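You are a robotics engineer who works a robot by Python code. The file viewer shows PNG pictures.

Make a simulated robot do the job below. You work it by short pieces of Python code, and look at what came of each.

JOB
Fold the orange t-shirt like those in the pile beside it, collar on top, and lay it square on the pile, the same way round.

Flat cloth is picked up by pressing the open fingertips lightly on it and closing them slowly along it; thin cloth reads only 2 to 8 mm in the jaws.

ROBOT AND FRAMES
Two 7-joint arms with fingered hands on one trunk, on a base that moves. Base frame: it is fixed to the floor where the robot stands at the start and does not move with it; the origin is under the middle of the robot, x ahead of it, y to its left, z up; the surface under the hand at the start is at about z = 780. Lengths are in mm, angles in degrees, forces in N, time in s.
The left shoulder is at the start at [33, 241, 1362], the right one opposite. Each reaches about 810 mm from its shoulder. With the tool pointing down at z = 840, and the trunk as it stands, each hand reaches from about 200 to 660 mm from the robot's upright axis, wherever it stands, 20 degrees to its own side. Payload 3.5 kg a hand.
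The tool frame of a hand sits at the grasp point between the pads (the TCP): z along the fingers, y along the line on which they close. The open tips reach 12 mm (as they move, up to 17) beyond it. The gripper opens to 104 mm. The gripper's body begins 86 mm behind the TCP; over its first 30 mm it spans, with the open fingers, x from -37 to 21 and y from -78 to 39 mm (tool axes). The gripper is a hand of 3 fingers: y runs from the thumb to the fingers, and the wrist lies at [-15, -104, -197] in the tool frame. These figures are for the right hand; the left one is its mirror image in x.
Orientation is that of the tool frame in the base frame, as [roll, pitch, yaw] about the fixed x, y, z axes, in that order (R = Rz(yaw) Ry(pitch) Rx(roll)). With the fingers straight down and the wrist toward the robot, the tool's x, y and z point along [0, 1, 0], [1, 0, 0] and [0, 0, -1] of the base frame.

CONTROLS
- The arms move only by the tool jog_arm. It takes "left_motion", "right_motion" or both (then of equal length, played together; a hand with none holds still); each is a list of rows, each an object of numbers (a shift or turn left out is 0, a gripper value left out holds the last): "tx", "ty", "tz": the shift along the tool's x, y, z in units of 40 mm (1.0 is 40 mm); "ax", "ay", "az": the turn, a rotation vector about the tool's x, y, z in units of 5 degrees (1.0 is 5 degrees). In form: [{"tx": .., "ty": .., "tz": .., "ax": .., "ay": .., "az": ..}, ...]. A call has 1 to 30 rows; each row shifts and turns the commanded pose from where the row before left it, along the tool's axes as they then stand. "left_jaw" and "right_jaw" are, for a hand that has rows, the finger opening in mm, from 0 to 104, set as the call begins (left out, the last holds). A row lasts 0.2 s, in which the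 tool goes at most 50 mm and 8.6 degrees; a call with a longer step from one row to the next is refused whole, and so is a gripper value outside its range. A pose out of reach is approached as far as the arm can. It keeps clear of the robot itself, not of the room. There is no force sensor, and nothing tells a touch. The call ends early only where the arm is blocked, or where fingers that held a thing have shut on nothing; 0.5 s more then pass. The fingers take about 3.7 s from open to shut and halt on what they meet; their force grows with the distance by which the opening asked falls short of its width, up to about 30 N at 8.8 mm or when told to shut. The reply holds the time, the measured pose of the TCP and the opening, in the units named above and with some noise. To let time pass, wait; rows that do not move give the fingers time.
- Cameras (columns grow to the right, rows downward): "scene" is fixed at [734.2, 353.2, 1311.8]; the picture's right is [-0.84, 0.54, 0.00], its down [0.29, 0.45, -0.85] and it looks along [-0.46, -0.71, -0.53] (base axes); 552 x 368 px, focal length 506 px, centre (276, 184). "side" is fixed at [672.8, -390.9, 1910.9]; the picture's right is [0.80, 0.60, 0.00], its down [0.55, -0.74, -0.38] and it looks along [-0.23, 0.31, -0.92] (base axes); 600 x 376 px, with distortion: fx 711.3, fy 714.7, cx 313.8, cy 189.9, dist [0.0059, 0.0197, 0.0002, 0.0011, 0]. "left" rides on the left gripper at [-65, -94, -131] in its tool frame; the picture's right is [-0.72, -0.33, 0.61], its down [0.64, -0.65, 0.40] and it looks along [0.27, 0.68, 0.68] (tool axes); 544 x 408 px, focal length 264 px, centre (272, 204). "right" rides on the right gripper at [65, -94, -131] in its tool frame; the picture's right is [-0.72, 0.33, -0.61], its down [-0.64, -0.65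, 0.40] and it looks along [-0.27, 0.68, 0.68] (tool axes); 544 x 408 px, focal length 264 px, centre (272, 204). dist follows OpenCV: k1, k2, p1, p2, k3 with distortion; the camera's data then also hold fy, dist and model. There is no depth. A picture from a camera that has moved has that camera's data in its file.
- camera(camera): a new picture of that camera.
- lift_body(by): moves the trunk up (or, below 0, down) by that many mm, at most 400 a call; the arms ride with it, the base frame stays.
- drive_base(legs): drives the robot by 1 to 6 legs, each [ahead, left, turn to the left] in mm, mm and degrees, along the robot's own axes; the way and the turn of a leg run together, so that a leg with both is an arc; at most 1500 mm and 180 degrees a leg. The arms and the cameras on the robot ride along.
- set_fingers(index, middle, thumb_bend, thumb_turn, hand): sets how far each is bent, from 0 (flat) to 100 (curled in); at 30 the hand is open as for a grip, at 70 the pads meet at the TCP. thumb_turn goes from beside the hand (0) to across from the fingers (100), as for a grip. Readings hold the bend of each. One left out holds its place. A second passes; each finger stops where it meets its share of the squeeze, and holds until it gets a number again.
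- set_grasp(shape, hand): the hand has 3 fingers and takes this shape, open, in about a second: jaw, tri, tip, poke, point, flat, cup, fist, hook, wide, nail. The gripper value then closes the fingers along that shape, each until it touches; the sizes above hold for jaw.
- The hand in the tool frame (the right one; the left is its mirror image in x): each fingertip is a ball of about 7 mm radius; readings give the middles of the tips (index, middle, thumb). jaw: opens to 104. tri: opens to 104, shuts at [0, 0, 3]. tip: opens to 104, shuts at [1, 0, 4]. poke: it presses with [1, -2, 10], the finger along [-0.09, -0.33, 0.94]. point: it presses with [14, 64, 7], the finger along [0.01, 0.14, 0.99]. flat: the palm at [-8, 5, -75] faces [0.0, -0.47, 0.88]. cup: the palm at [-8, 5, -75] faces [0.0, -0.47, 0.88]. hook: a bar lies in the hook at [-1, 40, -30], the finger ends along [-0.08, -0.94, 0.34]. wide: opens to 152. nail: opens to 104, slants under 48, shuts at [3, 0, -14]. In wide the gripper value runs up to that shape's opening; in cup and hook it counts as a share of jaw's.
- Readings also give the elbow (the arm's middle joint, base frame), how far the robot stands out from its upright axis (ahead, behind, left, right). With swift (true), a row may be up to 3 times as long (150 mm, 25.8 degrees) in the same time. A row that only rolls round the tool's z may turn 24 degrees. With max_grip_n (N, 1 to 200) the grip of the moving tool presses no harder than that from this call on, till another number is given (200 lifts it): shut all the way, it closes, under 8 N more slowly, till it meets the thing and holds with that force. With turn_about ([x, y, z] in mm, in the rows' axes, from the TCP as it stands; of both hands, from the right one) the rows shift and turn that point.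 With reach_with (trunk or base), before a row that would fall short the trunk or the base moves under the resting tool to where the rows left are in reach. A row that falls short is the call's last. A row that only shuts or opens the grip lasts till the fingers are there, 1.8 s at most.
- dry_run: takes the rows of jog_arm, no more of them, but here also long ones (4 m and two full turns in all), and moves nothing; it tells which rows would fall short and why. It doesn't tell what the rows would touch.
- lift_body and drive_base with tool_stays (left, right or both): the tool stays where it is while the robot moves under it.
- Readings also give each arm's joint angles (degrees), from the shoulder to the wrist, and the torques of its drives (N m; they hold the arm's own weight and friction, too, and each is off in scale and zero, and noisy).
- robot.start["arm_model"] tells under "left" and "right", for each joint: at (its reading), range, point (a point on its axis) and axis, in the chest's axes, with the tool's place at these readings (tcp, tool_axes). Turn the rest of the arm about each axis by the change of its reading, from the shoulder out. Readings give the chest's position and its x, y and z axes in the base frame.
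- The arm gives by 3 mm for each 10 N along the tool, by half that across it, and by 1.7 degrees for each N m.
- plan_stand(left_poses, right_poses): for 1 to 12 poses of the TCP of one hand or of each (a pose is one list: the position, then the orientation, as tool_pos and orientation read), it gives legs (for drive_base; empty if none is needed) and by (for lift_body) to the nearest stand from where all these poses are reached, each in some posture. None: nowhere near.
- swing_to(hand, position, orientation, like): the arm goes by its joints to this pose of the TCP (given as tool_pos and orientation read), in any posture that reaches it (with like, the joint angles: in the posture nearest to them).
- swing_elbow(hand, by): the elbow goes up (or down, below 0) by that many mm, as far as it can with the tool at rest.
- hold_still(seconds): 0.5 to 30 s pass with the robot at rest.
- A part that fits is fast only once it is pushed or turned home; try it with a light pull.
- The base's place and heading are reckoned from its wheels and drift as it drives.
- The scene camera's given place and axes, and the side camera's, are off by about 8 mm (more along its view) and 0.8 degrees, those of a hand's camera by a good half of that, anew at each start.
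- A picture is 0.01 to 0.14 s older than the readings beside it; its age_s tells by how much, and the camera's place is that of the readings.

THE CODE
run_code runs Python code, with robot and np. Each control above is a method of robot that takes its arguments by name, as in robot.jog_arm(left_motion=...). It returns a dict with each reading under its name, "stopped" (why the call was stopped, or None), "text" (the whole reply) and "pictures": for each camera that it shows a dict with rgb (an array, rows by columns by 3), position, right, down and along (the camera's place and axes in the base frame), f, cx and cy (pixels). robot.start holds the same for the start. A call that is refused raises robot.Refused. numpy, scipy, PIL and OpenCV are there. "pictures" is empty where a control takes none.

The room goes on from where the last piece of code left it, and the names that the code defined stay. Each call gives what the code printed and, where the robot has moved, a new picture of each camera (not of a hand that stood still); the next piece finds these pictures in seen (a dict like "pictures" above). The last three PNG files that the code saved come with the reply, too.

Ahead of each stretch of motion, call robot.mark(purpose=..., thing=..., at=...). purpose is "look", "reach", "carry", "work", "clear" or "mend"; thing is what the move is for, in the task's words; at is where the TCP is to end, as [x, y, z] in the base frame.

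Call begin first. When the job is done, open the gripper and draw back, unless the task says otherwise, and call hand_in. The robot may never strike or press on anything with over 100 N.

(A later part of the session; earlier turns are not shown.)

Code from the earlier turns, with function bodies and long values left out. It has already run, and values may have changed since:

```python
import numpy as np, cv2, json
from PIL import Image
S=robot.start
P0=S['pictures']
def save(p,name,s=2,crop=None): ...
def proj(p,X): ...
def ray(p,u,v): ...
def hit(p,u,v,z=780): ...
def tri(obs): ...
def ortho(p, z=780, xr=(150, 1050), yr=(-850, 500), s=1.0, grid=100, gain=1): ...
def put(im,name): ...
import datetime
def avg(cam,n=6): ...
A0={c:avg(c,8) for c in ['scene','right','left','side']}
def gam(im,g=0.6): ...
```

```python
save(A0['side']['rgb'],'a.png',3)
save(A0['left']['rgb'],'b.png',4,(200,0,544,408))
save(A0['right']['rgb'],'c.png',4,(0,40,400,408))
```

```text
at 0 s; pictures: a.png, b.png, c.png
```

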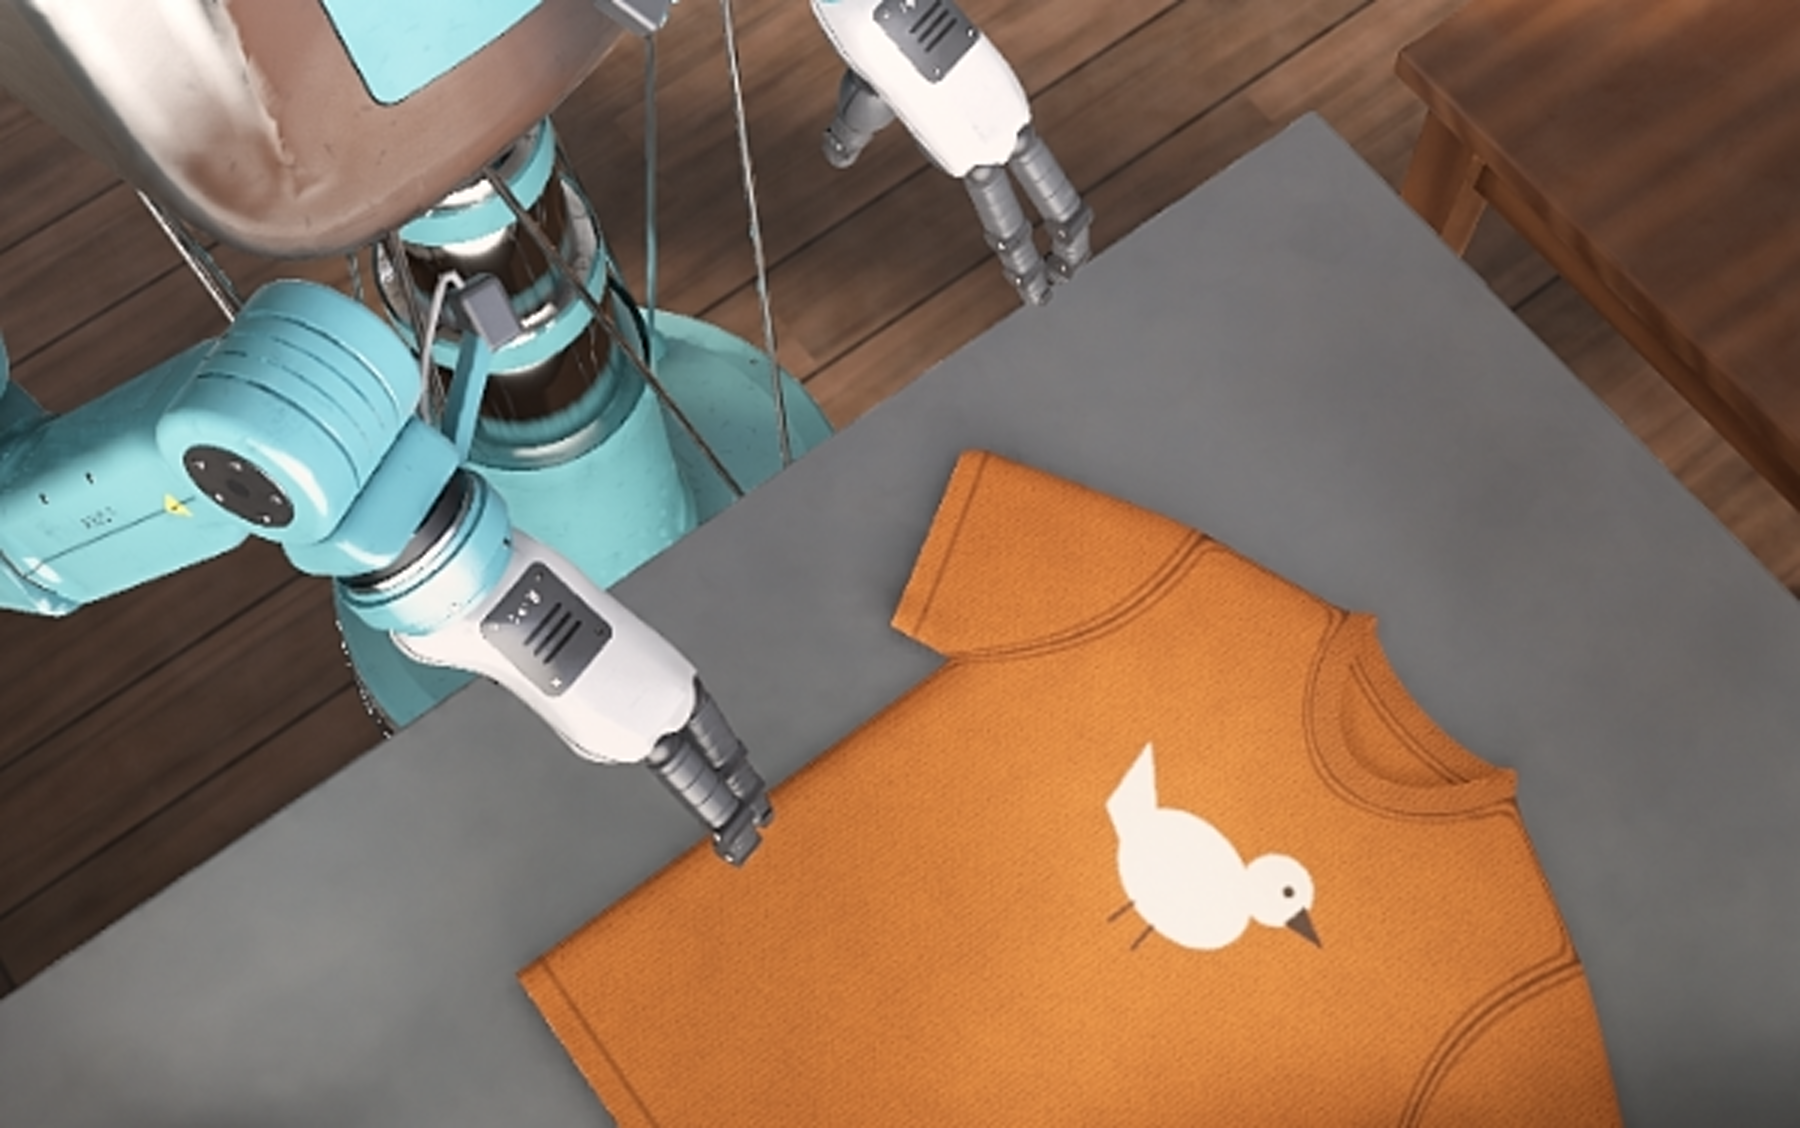

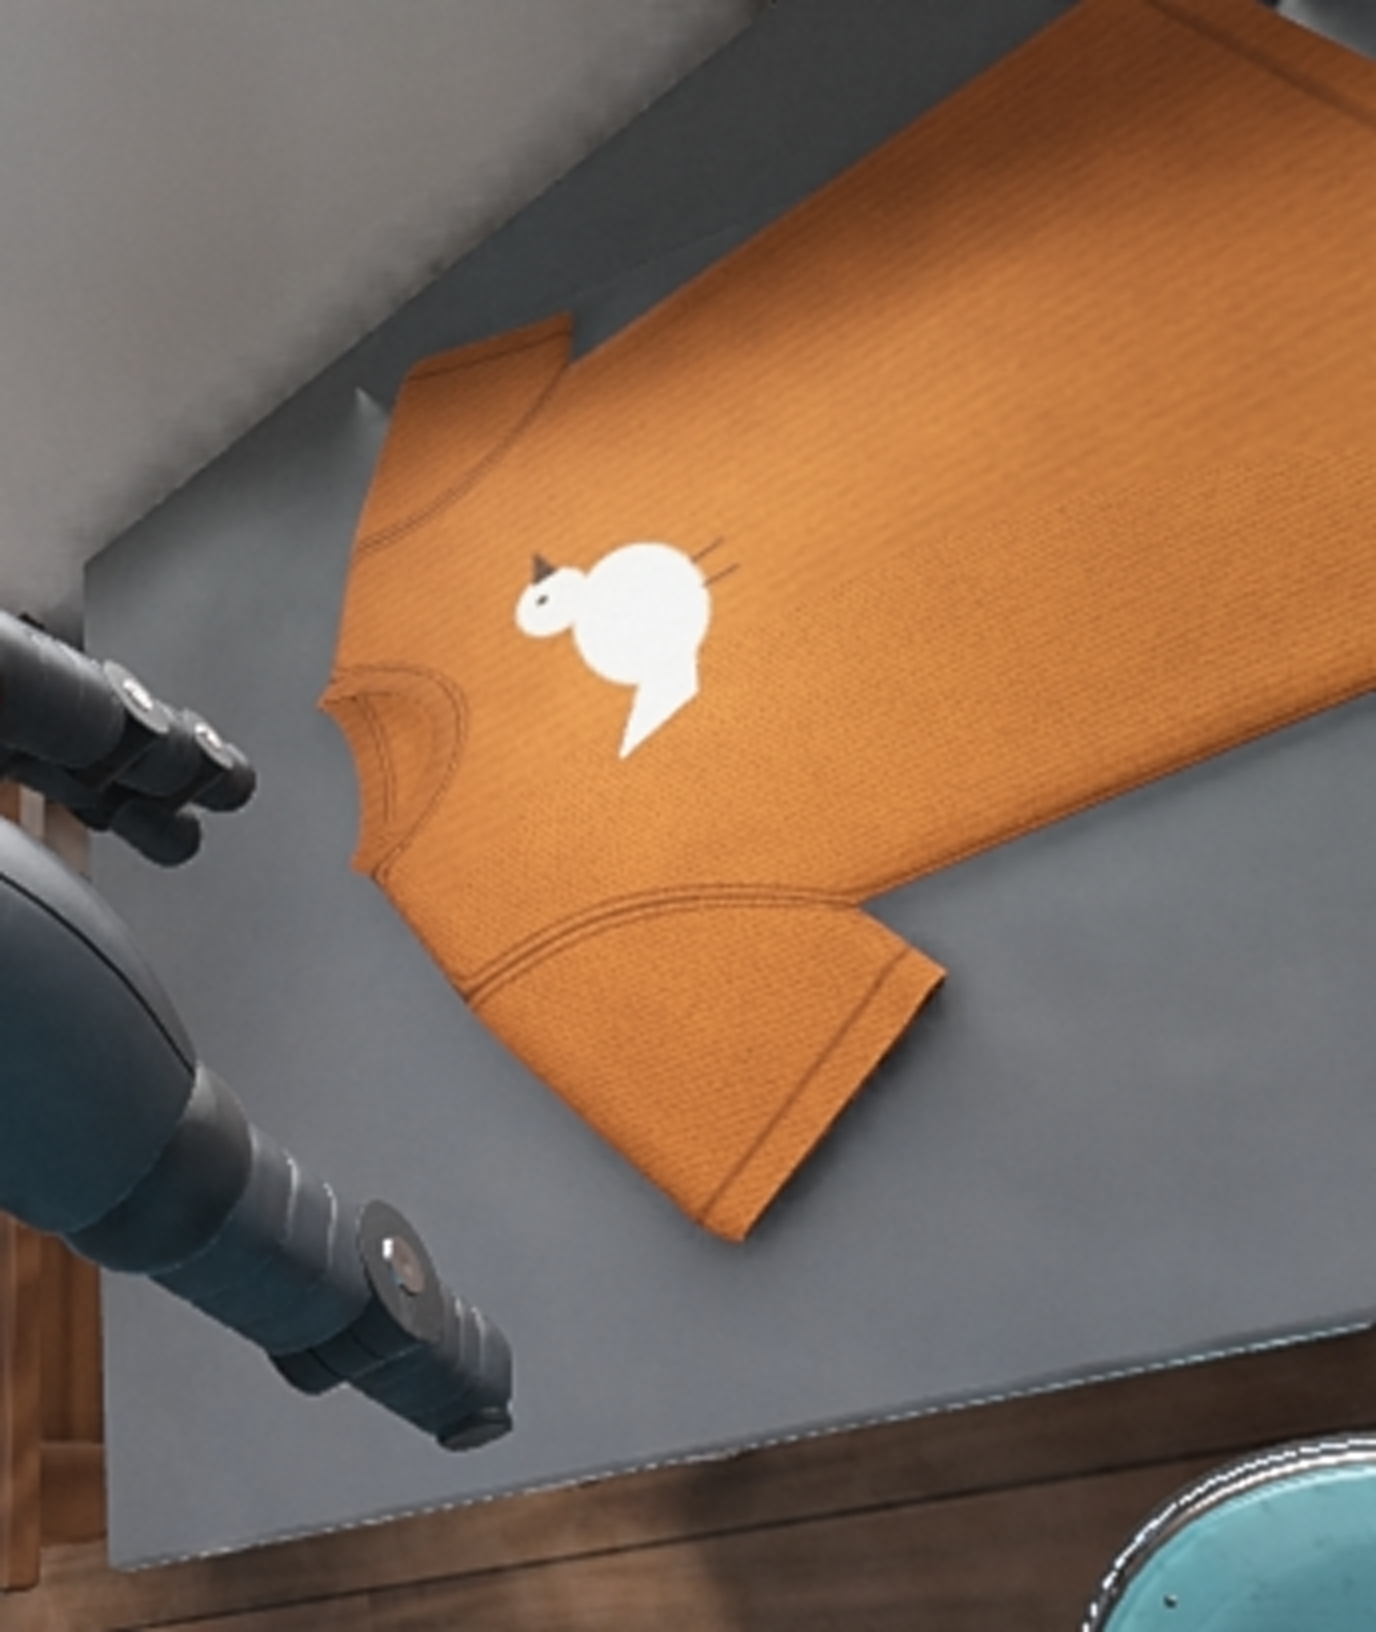

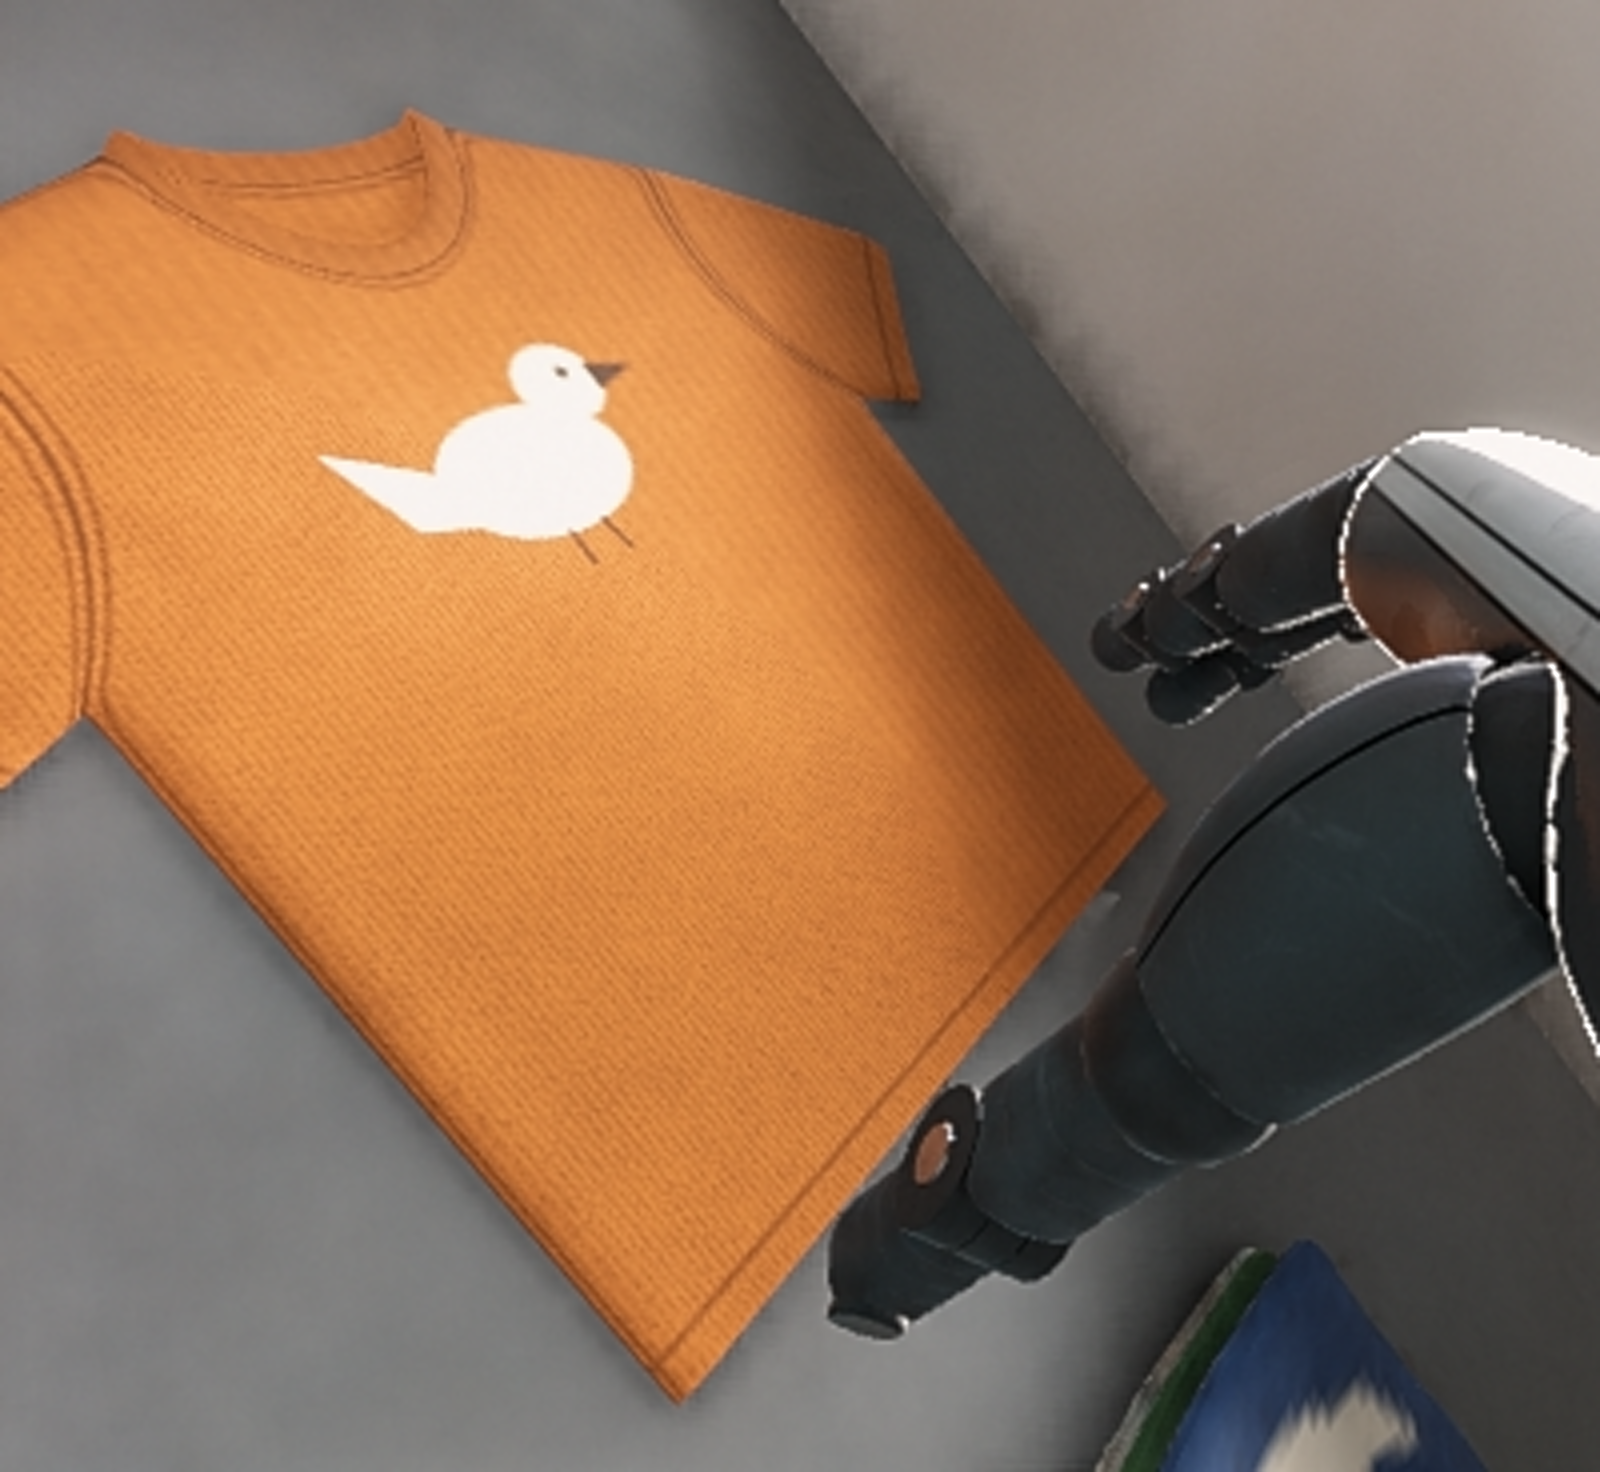

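```python
from scipy.optimize import least_squares
from scipy.spatial.transform import Rotation as Rot
sd=lambda x,y:(x/3,y/3); lf=lambda x,y:(200+x/4,y/4); rt=lambda x,y:(x/4,40+y/4); sc=lambda x,y:(x/3,y/3)
F={
'eye':dict(side=sd(1288.5,892),left=lf(543,600),right=rt(561,372)),
'beak':dict(side=sd(1322,948),left=lf(536,551),right=rt(629,363)),
'tail':dict(side=sd(1151,741),left=lf(621,760),right=rt(317,457),scene=sc(741,1058)),
'tail2':dict(side=sd(1105,804),left=lf(697,692),right=rt(419,531),scene=sc(692,990)),
'leg1':dict(side=sd(1108,921),left=lf(738,565),right=rt(597,563),scene=sc(560,950)),
'leg2':dict(side=sd(1132,949),left=lf(723,538),right=rt(634,547),scene=sc(516,960)),
'hemN':dict(side=sd(516,975),right=rt(681,1405),scene=sc(766,575)),
'hemF':dict(right=rt(1168,803),scene=sc(144,677)),
'pitN':dict(side=sd(948,659),left=lf(860,905),right=rt(84,714),scene=sc(932,906)),
'slN1':dict(side=sd(891,624),left=lf(947,972),scene=sc(996,864)),
'slN2':dict(side=sd(966,450),left=lf(741,1243),scene=sc(1214,993)),
'colN':dict(side=sd(1377,617),left=lf(352,868),right=rt(115,130)),
'colF':dict(side=sd(1516,771),left=lf(317,705),right=rt(411,107)),
'slF1':dict(left=lf(571,312),right=rt(921,400)),
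'slF2':dict(left=lf(412,366),right=rt(884,245)),
'pitF':dict(left=lf(573,364),right=rt(866,401)),
'shN':dict(side=sd(1206,534),left=lf(469,1002)),
'shF':dict(side=sd(1579,963),left=lf(354,553),right=rt(646,169)),
'tabNL':dict(side=sd(1313,111),left=lf(110,1569)),
}
cams=['scene','side','left','right']
def adj(p,d):
    q=dict(p);R=Rot.from_rotvec(np.radians(d[3:])).as_matrix()
    q['position']=np.array(p['position'])+d[:3]
    for k in('right','down','along'):q[k]=R@np.array(p[k])
    return q
names=list(F)
X0=np.array([tri([(A0[c],*uv) for c,uv in F[n].items()])[0] for n in names])
def Tool(r,h):
    return np.array(r[h+'_tool_pos']),Rot.from_euler('xyz',r[h+'_orientation'],degrees=True).as_matrix()
# fingertip observations (centres of tip balls)
def tipw(r,h,i):
    p,R=Tool(r,h);return p+R@np.array(r[h+'_fingertips'][i])
TIP=[('scene',tipw(S,'left',2),sc(1405,385)),('scene',tipw(S,'right',2),sc(851,166)),('side',tipw(S,'left',2),sd(842,152))]
for c,X,uv in TIP: print(c,proj(A0[c],X),uv)
def res(x):
    D=x[:24].reshape(4,6);X=x[24:-1].reshape(-1,3);zc=x[-1];r=[]
    C={c:adj(A0[c],D[i]) for i,c in enumerate(cams)}
    for j,n in enumerate(names):
        for c,uv in F[n].items(): r+=list((proj(C[c],X[j])-uv)/0.5)
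        if n=='tabNL': r.append((X[j,2]-780)/2)
        elif n in('eye','beak','tail','tail2','leg1','leg2'): r.append((X[j,2]-zc)/0.7)
        else: r.append((X[j,2]-(zc-1.5))/2)
    r.append((zc-788)/5)
    for i,c in enumerate(cams):
        k=1 if i<2 else .55
        r+=list(D[i,:3]/(6*k))+list(D[i,3:]/(0.55*k))
    for c,Xt,uv in TIP: r+=list((proj(C[c],Xt)-uv)/2.5)
    return np.array(r)
sol=least_squares(res,np.r_[np.zeros(24),X0.ravel(),788])
D=sol.x[:24].reshape(4,6);XF=dict(zip(names,sol.x[24:-1].reshape(-1,3)))
print(D.round(2),sol.x[-1],sol.cost)
for n in names: print(n,XF[n].round(1))
C0={c:adj(A0[c],D[i]) for i,c in enumerate(cams)}
for c,X,uv in TIP: print(c,proj(C0[c],X),uv)
```

```text
scene [455.27090277 135.91702716] (468.3333333333333, 128.33333333333334)
scene [276.59970773  63.25301591] (283.6666666666667, 55.333333333333336)
side [274.79292106  47.02275822] (280.6666666666667, 50.666666666666664)
[[ -1.26 -10.15  -9.45   0.4   -0.34   0.55]
 [  2.23  -1.16   0.61   0.18   0.37   0.57]
 [ -5.12   0.63   3.59   0.27   0.07  -0.66]
 [  2.15   3.28   3.64  -0.02  -0.48   0.41]] 784.6400325626838 26.696558076061912
eye [646.9 -53.6 784.6]
beak [677.8 -68.  784.6]
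tail [539.4 -29.3 784.4]
tail2 [540.1 -72.7 784.5]
leg1 [ 579.3 -124.9  784.6]
leg2 [ 598.  -130.   784.5]
hemN [ 345.8 -339.4  783.6]
hemF [ 693.5 -434.8  784.7]
pitN [421.2 -57.6 783.2]
slN1 [382.5 -61.5 785.9]
slN2 [349.2  50.8 783.9]
colN [598.2 110.  782. ]
colF [708.9  78.4 784.3]
slF1 [ 808.5 -179.   783.4]
slF2 [893.  -98.9 783.2]
pitF [ 774.4 -156.8  782.6]
shN [492.1  92.4 782.4]
shF [790.6   7.4 783.7]
tabNL [380.2 374.5 779.8]
scene [468.86066361 127.95940306] (468.3333333333333, 128.33333333333334)
scene [284.64509493  54.09725038] (283.6666666666667, 55.333333333333336)
side [280.09739606  50.39362044] (280.6666666666667, 50.666666666666664)
at 0 s; pictures: none, as the robot has not moved
```

```python
TH=np.radians(-15.2)
U=np.array([np.cos(TH),np.sin(TH),0]);V=np.array([-np.sin(TH),np.cos(TH),0]);Z=np.array([0,0,1.])
RT=np.stack([U,V,Z],1)
def W(u,v,z): return u*U+v*V+z*Z
def T(X): return np.asarray(X)@RT
for n in names: print(n,T(XF[n]).round(1))
# hand camera correction in camera axes
def camR(p): return np.stack([p['right'],p['down'],p['along']],1)
CORR={}
for i,c in enumerate(cams):
    R0=camR(A0[c]);CORR[c]=(R0.T@D[i,:3],R0.T@D[i,3:])
def fix(p,c):
    R0=camR(p);return adj(p,np.r_[R0@CORR[c][0],R0@CORR[c][1]])
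def orth(p,z=783,ur=(200,1000),vr=(-750,550),s=1.0,grid=50,g=1):
    us=ur[1]-(np.arange(int((ur[1]-ur[0])*s))+.5)/s;vs=vr[1]-(np.arange(int((vr[1]-vr[0])*s))+.5)/s
    Uu,Vv=np.meshgrid(us,vs,indexing='ij')
    X=Uu[...,None]*U+Vv[...,None]*V+z*Z
    uv=np.nan_to_num(proj(p,X),nan=-10).astype(np.float32)
    im=cv2.remap(np.clip(p['rgb'],0,255).astype(np.uint8),uv[...,0]-0.5,uv[...,1]-0.5,cv2.INTER_CUBIC)
    if g!=1: im=gam(im,g)
    if grid:
        ov=im.copy();tx=[]
        for x in range(int(np.ceil(ur[0]/grid))*grid,ur[1],grid):
            r=int(round((ur[1]-x)*s));cv2.line(ov,(0,r),(im.shape[1],r),(0,255,255),1);tx.append((str(x),(2,r-2)))
        for y in range(int(np.ceil(vr[0]/grid))*grid,vr[1],grid):
            c=int(round((vr[1]-y)*s));cv2.line(ov,(c,0),(c,im.shape[0]),(0,255,255),1);tx.append((str(y),(c+2,12)))
        im=cv2.addWeighted(im,0.72,ov,0.28,0)
        for t,xy in tx: cv2.putText(im,t,xy,0,0.4,(255,255,0),1)
    return im
# pile points
ps=lambda x,y:(115+x/10,80+y/10); pr=lambda x,y:(260+x/10,335+y/10)
for nm,a,b in[('tail',ps(240,410),pr(935,660)),('tail2',ps(300,475),pr(805,490)),('bluecorner',ps(160,620),pr(665,150)),('greycorner',ps(185,810),pr(520,172)),('green',ps(235,740),pr(565,185))]:
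    X,e=tri([(C0['scene'],*a),(C0['right'],*b)]);print(nm,T(X).round(1),e)
put(np.vstack([orth(C0['scene'],vr=(-800,550),ur=(200,1000)),orth(C0['right'],vr=(-800,550),ur=(200,1000))]),'a.png')
put(np.vstack([orth(C0['side'],vr=(-800,550),ur=(200,1000)),orth(C0['left'],vr=(-800,550),ur=(200,1000))]),'b.png')
```

```text
eye [638.3 117.9 784.6]
beak [671.9 112.1 784.6]
tail [528.2 113.2 784.4]
tail2 [540.3  71.5 784.5]
leg1 [591.8  31.3 784.6]
leg2 [611.2  31.3 784.5]
hemN [ 422.7 -236.9  783.6]
hemF [ 783.3 -237.8  784.7]
pitN [421.6  54.9 783.2]
slN1 [385.3  40.9 785.9]
slN2 [323.6 140.6 783.9]
colN [548.4 263.  782. ]
colF [663.6 261.6 784.3]
slF1 [827.1  39.2 783.4]
slF2 [887.7 138.6 783.2]
pitF [788.4  51.7 782.6]
shN [450.6 218.1 782.4]
shF [761.  214.4 783.7]
tabNL [268.7 461.1 779.8]
tail [ 606.3 -497.2  834.8] [0.8, 0.8]
tail2 [ 598.3 -446.   844.1] [1.2, 1.2]
bluecorner [ 628.5 -401.6  835.9] [1.2, 1.2]
greycorner [ 630.8 -408.3  790.6] [0.1, 0.1]
green [ 620.3 -400.9  810.9] [2.4, 2.4]
at 0 s; pictures: a.png, b.png
```

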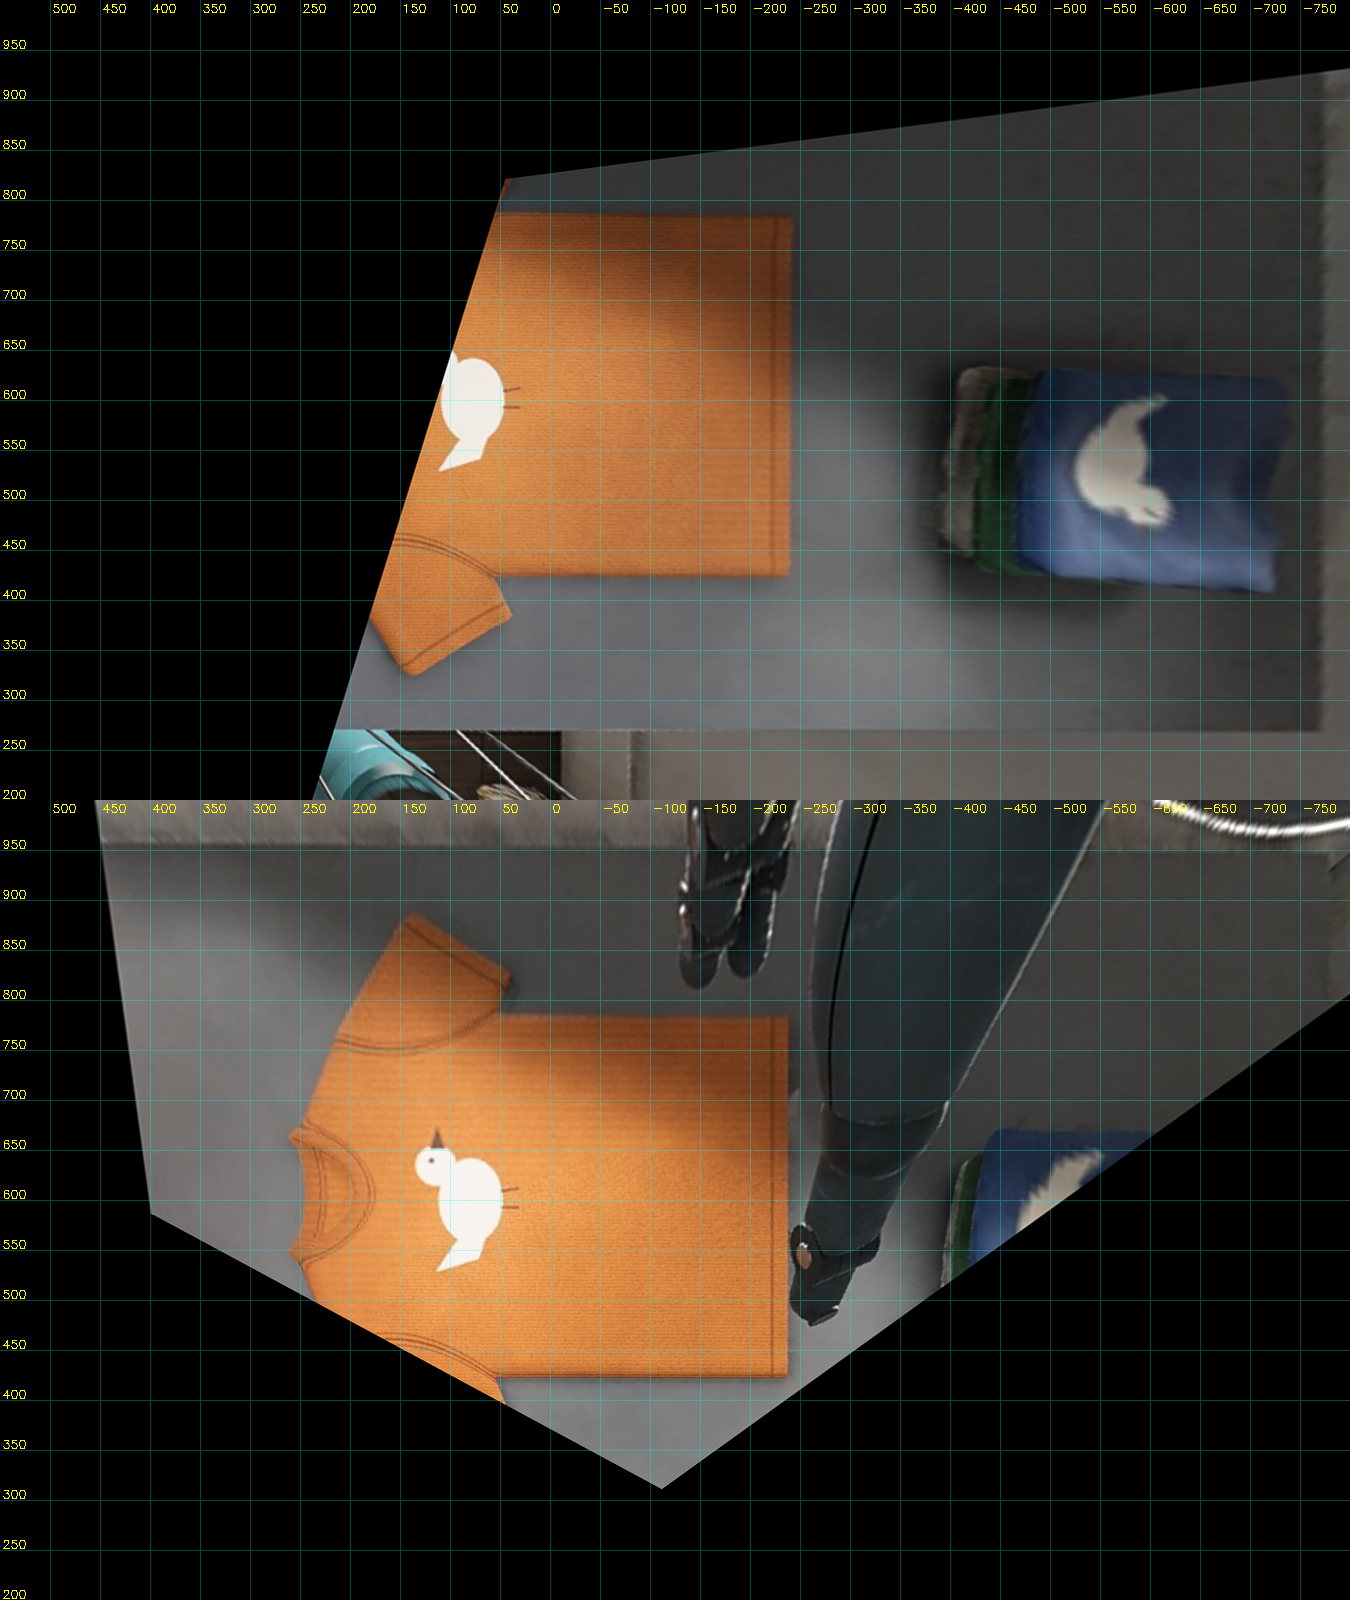

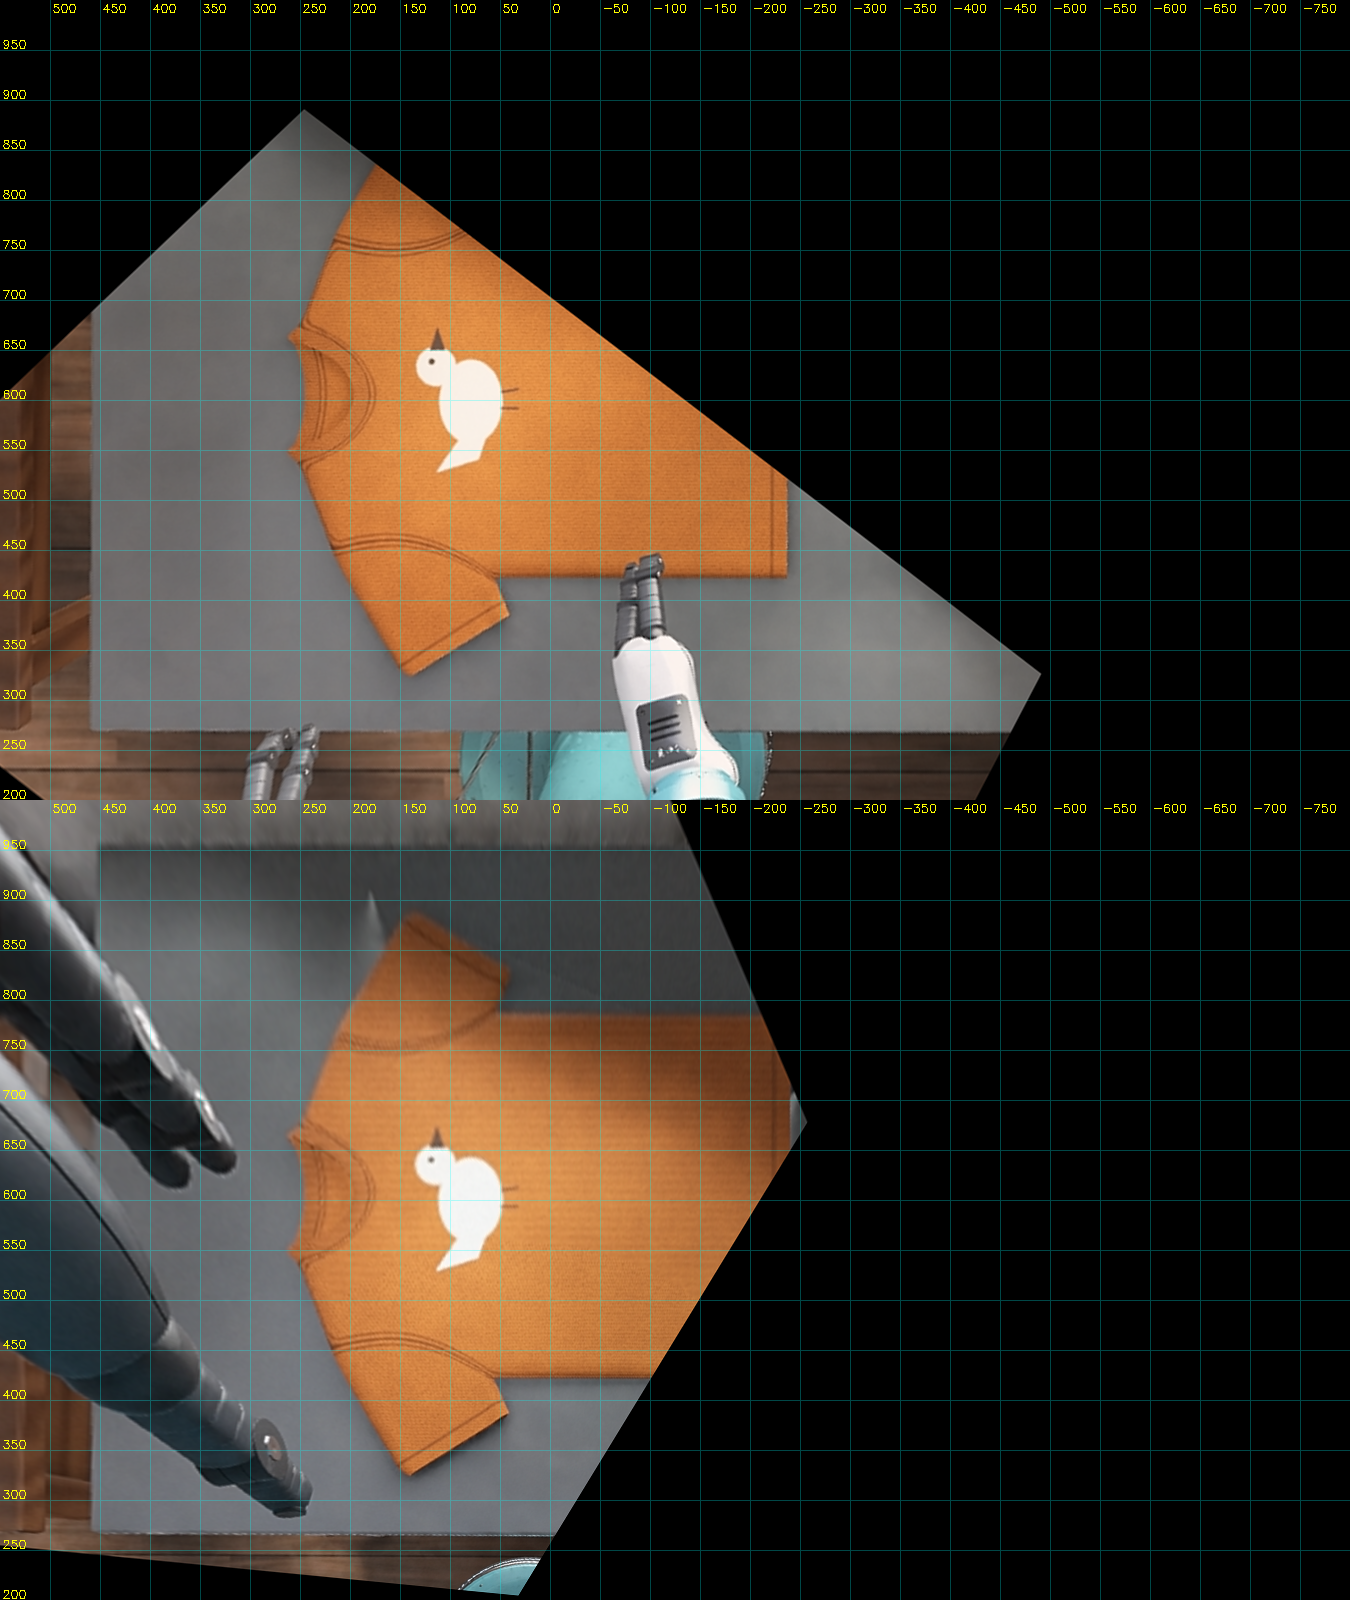

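```python
put(np.hstack([orth(C0['scene'],z=836,vr=(-700,-330),ur=(380,700),s=2.2,g=.6),orth(C0['right'],z=836,vr=(-700,-330),ur=(380,700),s=2.2,g=.6)]),'a.png')
# baseboard foot of right wall in scene
for uv in [sc(1168,752),sc(1260,735),sc(1300,725)]:
    print(T(hit(C0['scene'],*uv,z=0)).round(0))
print(T(hit(C0['right'],1283/3,1077/3,z=780)))
def ori(yaw=0,tilt=0,roll=0):
    # yaw: relative to table frame (0: tool y along +u); tilt>0: fingers lean toward tool +y
    R0=np.stack([V,U,-Z],1)
    return Rot.from_euler('z',yaw,degrees=True).as_matrix()@R0@Rot.from_euler('x',-tilt,degrees=True).as_matrix()@Rot.from_euler('y',roll,degrees=True).as_matrix()
def pose(u,v,z,yaw=0,tilt=0,roll=0):
    return list(W(u,v,z).round(1))+list(Rot.from_matrix(ori(yaw,tilt,roll)).as_euler('xyz',degrees=True).round(2))
for u in(510,600,650,700,750):
    r=robot.plan_stand(left_poses=[pose(u,215,790)],right_poses=[pose(u,-215,790)]);print(u,r['text'])
```

```text
[-267. -818.    0.]
[-401. -813.    0.]
[-464. -816.    0.]
[ 937.90435699 -788.64171259  780.        ]
510 legs: []
by: -200.0
600 legs: []
by: -300.0
650 legs: []
by: -400.0
700 legs: [[150.0, -75.0, 0.0]]
by: -200.0
750 legs: [[75.0, 0.0, 0.0], [0.0, 0.0, -15.0]]
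by: -300.0
at 0 s; pictures: scene, side, a.png
```

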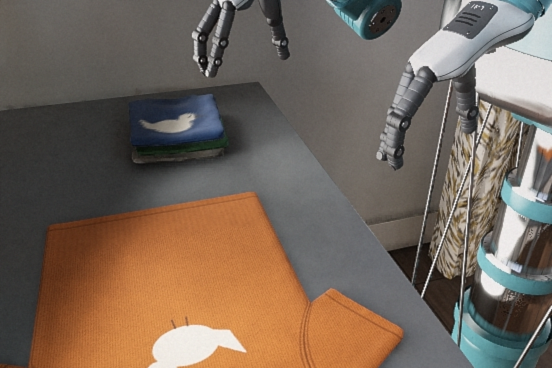

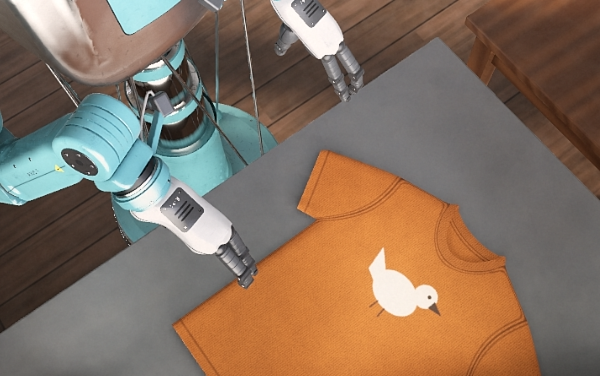

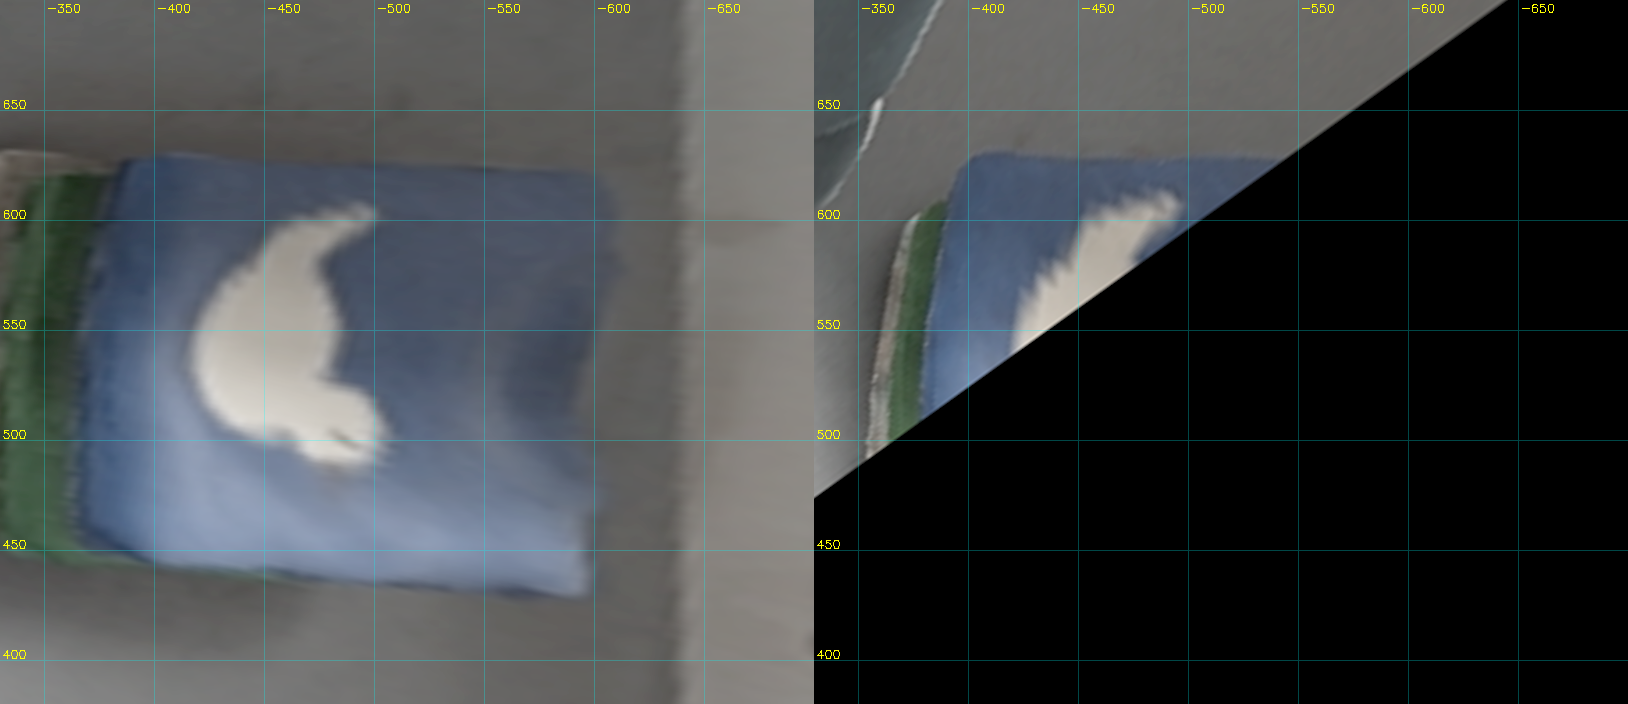

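```python
print(tri([(C0['side'],*sd(285,255)),(C0['scene'],*sc(1432,285))]))
for z in (1000,1050,1100,1150):
    print(z,[hit(C0['side'],*sd(*q),z=z).round(0) for q in[(285,255),(420,205),(545,115)]],[hit(C0['scene'],*sc(*q),z=z).round(0) for q in[(1432,290),(1540,335),(1650,372)]])
for z in (100,200,300):
    print('base',z,[np.hypot(*hit(C0['left'],*lf(*q),z=z)[:2]).round(0) for q in[(1085,1625),(1200,1475),(1370,1432)]])
AM=S['arm_model']
def fk(h,q):
    m=AM[h];R=np.eye(3);t=np.zeros(3);pts=[]
    for i in range(7):
        a=np.array(m['axis'][i]);a=a/np.linalg.norm(a);p=np.array(m['point'][i])
        pts.append(R@p+t)
        Ri=Rot.from_rotvec(a*np.radians(q[i]-m['at'][i])).as_matrix()
        t=R@(p-Ri@p)+t;R=R@Ri
    return R@np.array(m['tcp'])+t,R@np.array(m['tool_axes']).T,pts
for h in('left','right'):
    p,R,pts=fk(h,AM[h]['at']);print(h,[round(float(np.linalg.norm(pts[i+1]-pts[i])),1) for i in range(6)],np.linalg.norm(pts[3]-pts[1]),np.linalg.norm(pts[5]-pts[3]),R.T@(pts[5]-p),R.T@(pts[6]-p))
save(A0['scene']['rgb'],'a.png',5,(380,0,552,368))
```

```text
(array([  51.7, -137.7,  974.3]), [11.6, 11.6])
1000 [array([  80., -152., 1000.]), array([ 114.,  -91., 1000.]), array([ 128.,  -13., 1000.])] [array([  91.,  -99., 1000.]), array([  92.,  -35., 1000.]), array([  85.,   17., 1000.])]
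1050 [array([ 113., -166., 1050.]), array([ 144., -107., 1050.]), array([ 158.,  -34., 1050.])] [array([ 197.,  -26., 1050.]), array([ 198.,   28., 1050.]), array([ 192.,   71., 1050.])]
1100 [array([ 145., -179., 1100.]), array([ 175., -124., 1100.]), array([ 188.,  -55., 1100.])] [array([ 303.,   47., 1100.]), array([ 304.,   90., 1100.]), array([ 299.,  125., 1100.])]
1150 [array([ 178., -192., 1150.]), array([ 206., -140., 1150.]), array([ 218.,  -75., 1150.])] [array([ 409.,  120., 1150.]), array([ 410.,  153., 1150.]), array([ 406.,  179., 1150.])]
base 100 [np.float64(240.0), np.float64(239.0), np.float64(238.0)]
base 200 [np.float64(236.0), np.float64(239.0), np.float64(238.0)]
base 300 [np.float64(232.0), np.float64(240.0), np.float64(239.0)]
left [67.0, 90.5, 213.0, 93.6, 189.3, 55.0] 302.92409940445475 279.865253291651 [  15.10558 -104.48104 -197.28381] [  15.07628  -71.43473 -153.36729]
right [67.0, 90.5, 213.1, 93.6, 189.3, 55.0] 303.02758950300216 279.89213993965603 [ -15.05243 -104.41422 -197.21214] [ -15.06898  -71.28852 -153.28242]
at 0 s; pictures: a.png
```

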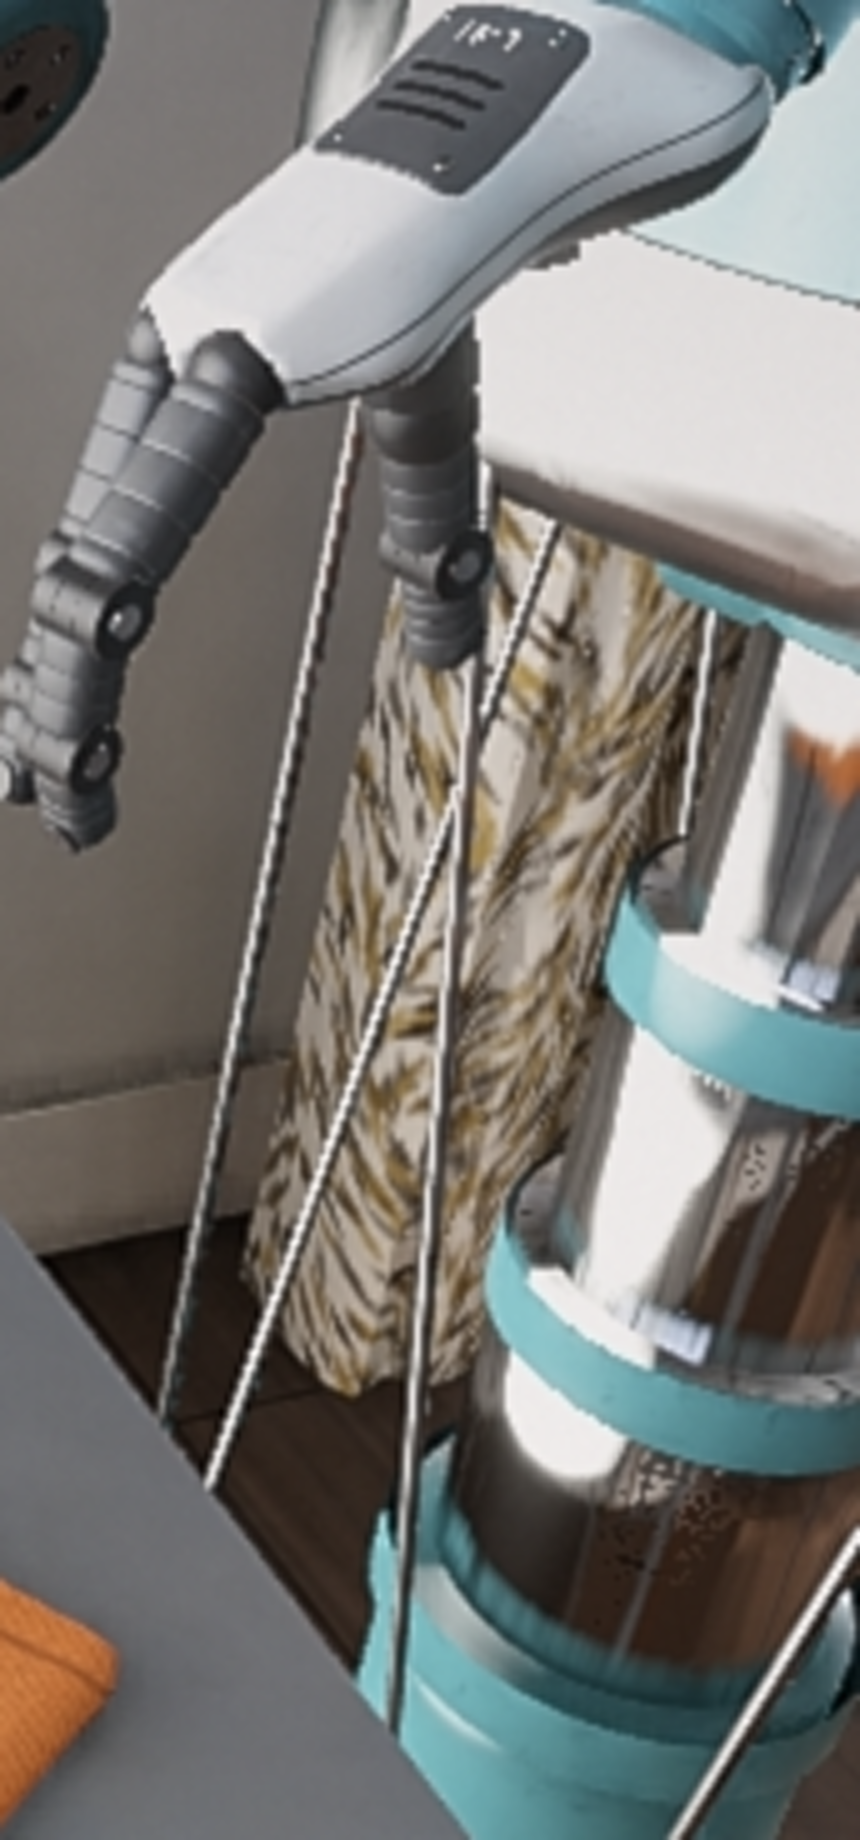

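```python
from scipy.spatial.transform import Slerp
from scipy.interpolate import CubicSpline, PchipInterpolator
CMD={};LAST=[S]
def sync(r,hands=('left','right')):
    for h in hands: CMD[h]=Tool(r,h)
def show(r):
    LAST[0]=r
    print('t',r['time_s'],'stopped',r['stopped'],'base',r['robot x, y, heading'],'chest',T(r['chest position']).round(0),np.round(r['chest axes'][2],3),r['trunk travel left (down, up)'])
    for h in('left','right'):
        p,R=Tool(r,h)
        e=(Rot.from_matrix(CMD[h][1].T@R).as_rotvec(degrees=True).round(1),T(p-CMD[h][0]).round(1)) if h in CMD else ''
        print(' ',h,T(p).round(1),'err',e,'open',r[h+'_opening'],'tips',r[h+'_fingertips'],'\n     elbow',T(r[h+'_elbow']).round(0),'q',r[h+'_joint angles'],'tq',r[h+'_joint torques'])
robot.mark(purpose='reach',thing='orange t-shirt',at=list(W(698,207,800)))
r=robot.drive_base(legs=[[65,-7,-15.2]]);show(r)
if r['stopped'] is None:
    r=robot.lift_body(by=-190);show(r)
sync(r);print(r['text'])
```

```text
t 1.6 stopped None base [63.5, -15.4, -15.1] chest [  78.    2. 1363.] [ 0.036 -0.01   0.999] [-457.0, 297.0]
  left [ 409.5   35.7 1056.5] err  open 103.8 tips [[-6.3, 58.3, 2.8], [10.6, 58.6, 4.1], [0.4, -59.0, 2.2]] 
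     elbow [ 385.  314. 1303.] q [82.0, 18.9, -105.4, 128.9, 36.8, -96.7, 113.2] tq [10.37, 0.1, 5.54, 1.67, -0.56, -0.09, -0.02]
  right [ 465.5 -248.7 1069.9] err  open 103.5 tips [[5.3, 57.7, 3.6], [-11.0, 59.2, 4.2], [0.3, -59.3, 2.2]] 
     elbow [ 164. -348. 1088.] q [9.8, 22.0, -5.6, 133.9, 16.4, -100.8, 19.3] tq [4.44, 2.1, 1.43, 4.7, -0.09, 0.63, 0.03]
t 4.5 stopped None base [63.6, -15.5, -15.1] chest [ 120.    2. 1173.] [ 0.15  -0.04   0.988] [-267.0, 487.0]
  left [409.   35.6 867.3] err  open 103.8 tips [[-6.3, 58.3, 2.8], [10.6, 58.6, 4.1], [0.4, -59.0, 2.2]] 
     elbow [ 386.  312. 1007.] q [65.4, 18.7, -89.1, 135.3, 22.1, -115.2, 98.9] tq [8.69, -0.6, 4.3, 2.18, -0.68, 0.15, -0.03]
  right [ 464.9 -249.2  880.7] err  open 103.5 tips [[5.3, 57.7, 3.6], [-11.0, 59.2, 4.2], [0.3, -59.3, 2.2]] 
     elbow [ 172. -365.  896.] q [9.6, 25.2, -4.4, 142.9, 17.6, -102.0, 22.9] tq [2.86, 2.09, 1.14, 4.05, -0.24, 0.81, 0.02]
time_s: 4.5
left_tool_pos: [404.0, -72.9, 867.3]
left_orientation: [-179.9, 0.0, 74.8]
left_opening: 103.8
left_shape: jaw
left_bend: [30.0, 30.0, 30.0, 97.0]
left_fingertips: [[-6.3, 58.3, 2.8], [10.6, 58.6, 4.1], [0.4, -59.0, 2.2]]
left_joint angles: [65.4, 18.7, -89.1, 135.3, 22.1, -115.2, 98.9]
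left_joint torques: [8.69, -0.6, 4.3, 2.18, -0.68, 0.15, -0.03]
left_elbow: [454.0, 200.0, 1007.0]
right_tool_pos: [383.3, -362.4, 880.7]
right_orientation: [179.9, 0.1, 74.9]
right_opening: 103.5
right_shape: jaw
right_bend: [30.0, 30.0, 30.0, 97.0]
right_fingertips: [[5.3, 57.7, 3.6], [-11.0, 59.2, 4.2], [0.3, -59.3, 2.2]]
right_joint angles: [9.6, 25.2, -4.4, 142.9, 17.6, -102.0, 22.9]
right_joint torques: [2.86, 2.09, 1.14, 4.05, -0.24, 0.81, 0.02]
right_elbow: [70.0, -397.0, 896.0]
trunk travel left (down, up): [-267.0, 487.0]
robot x, y, heading: [63.6, -15.5, -15.1]
stands out: [480.0, 240.0, 370.0, 430.0]
chest position: [116.2, -29.4, 1173.1]
chest axes: [[0.9536, -0.2581, -0.1551], [0.2613, 0.9653, 0.0], [0.1497, -0.0405, 0.9879]]
at 4 s; pictures: scene, right, left, side
```

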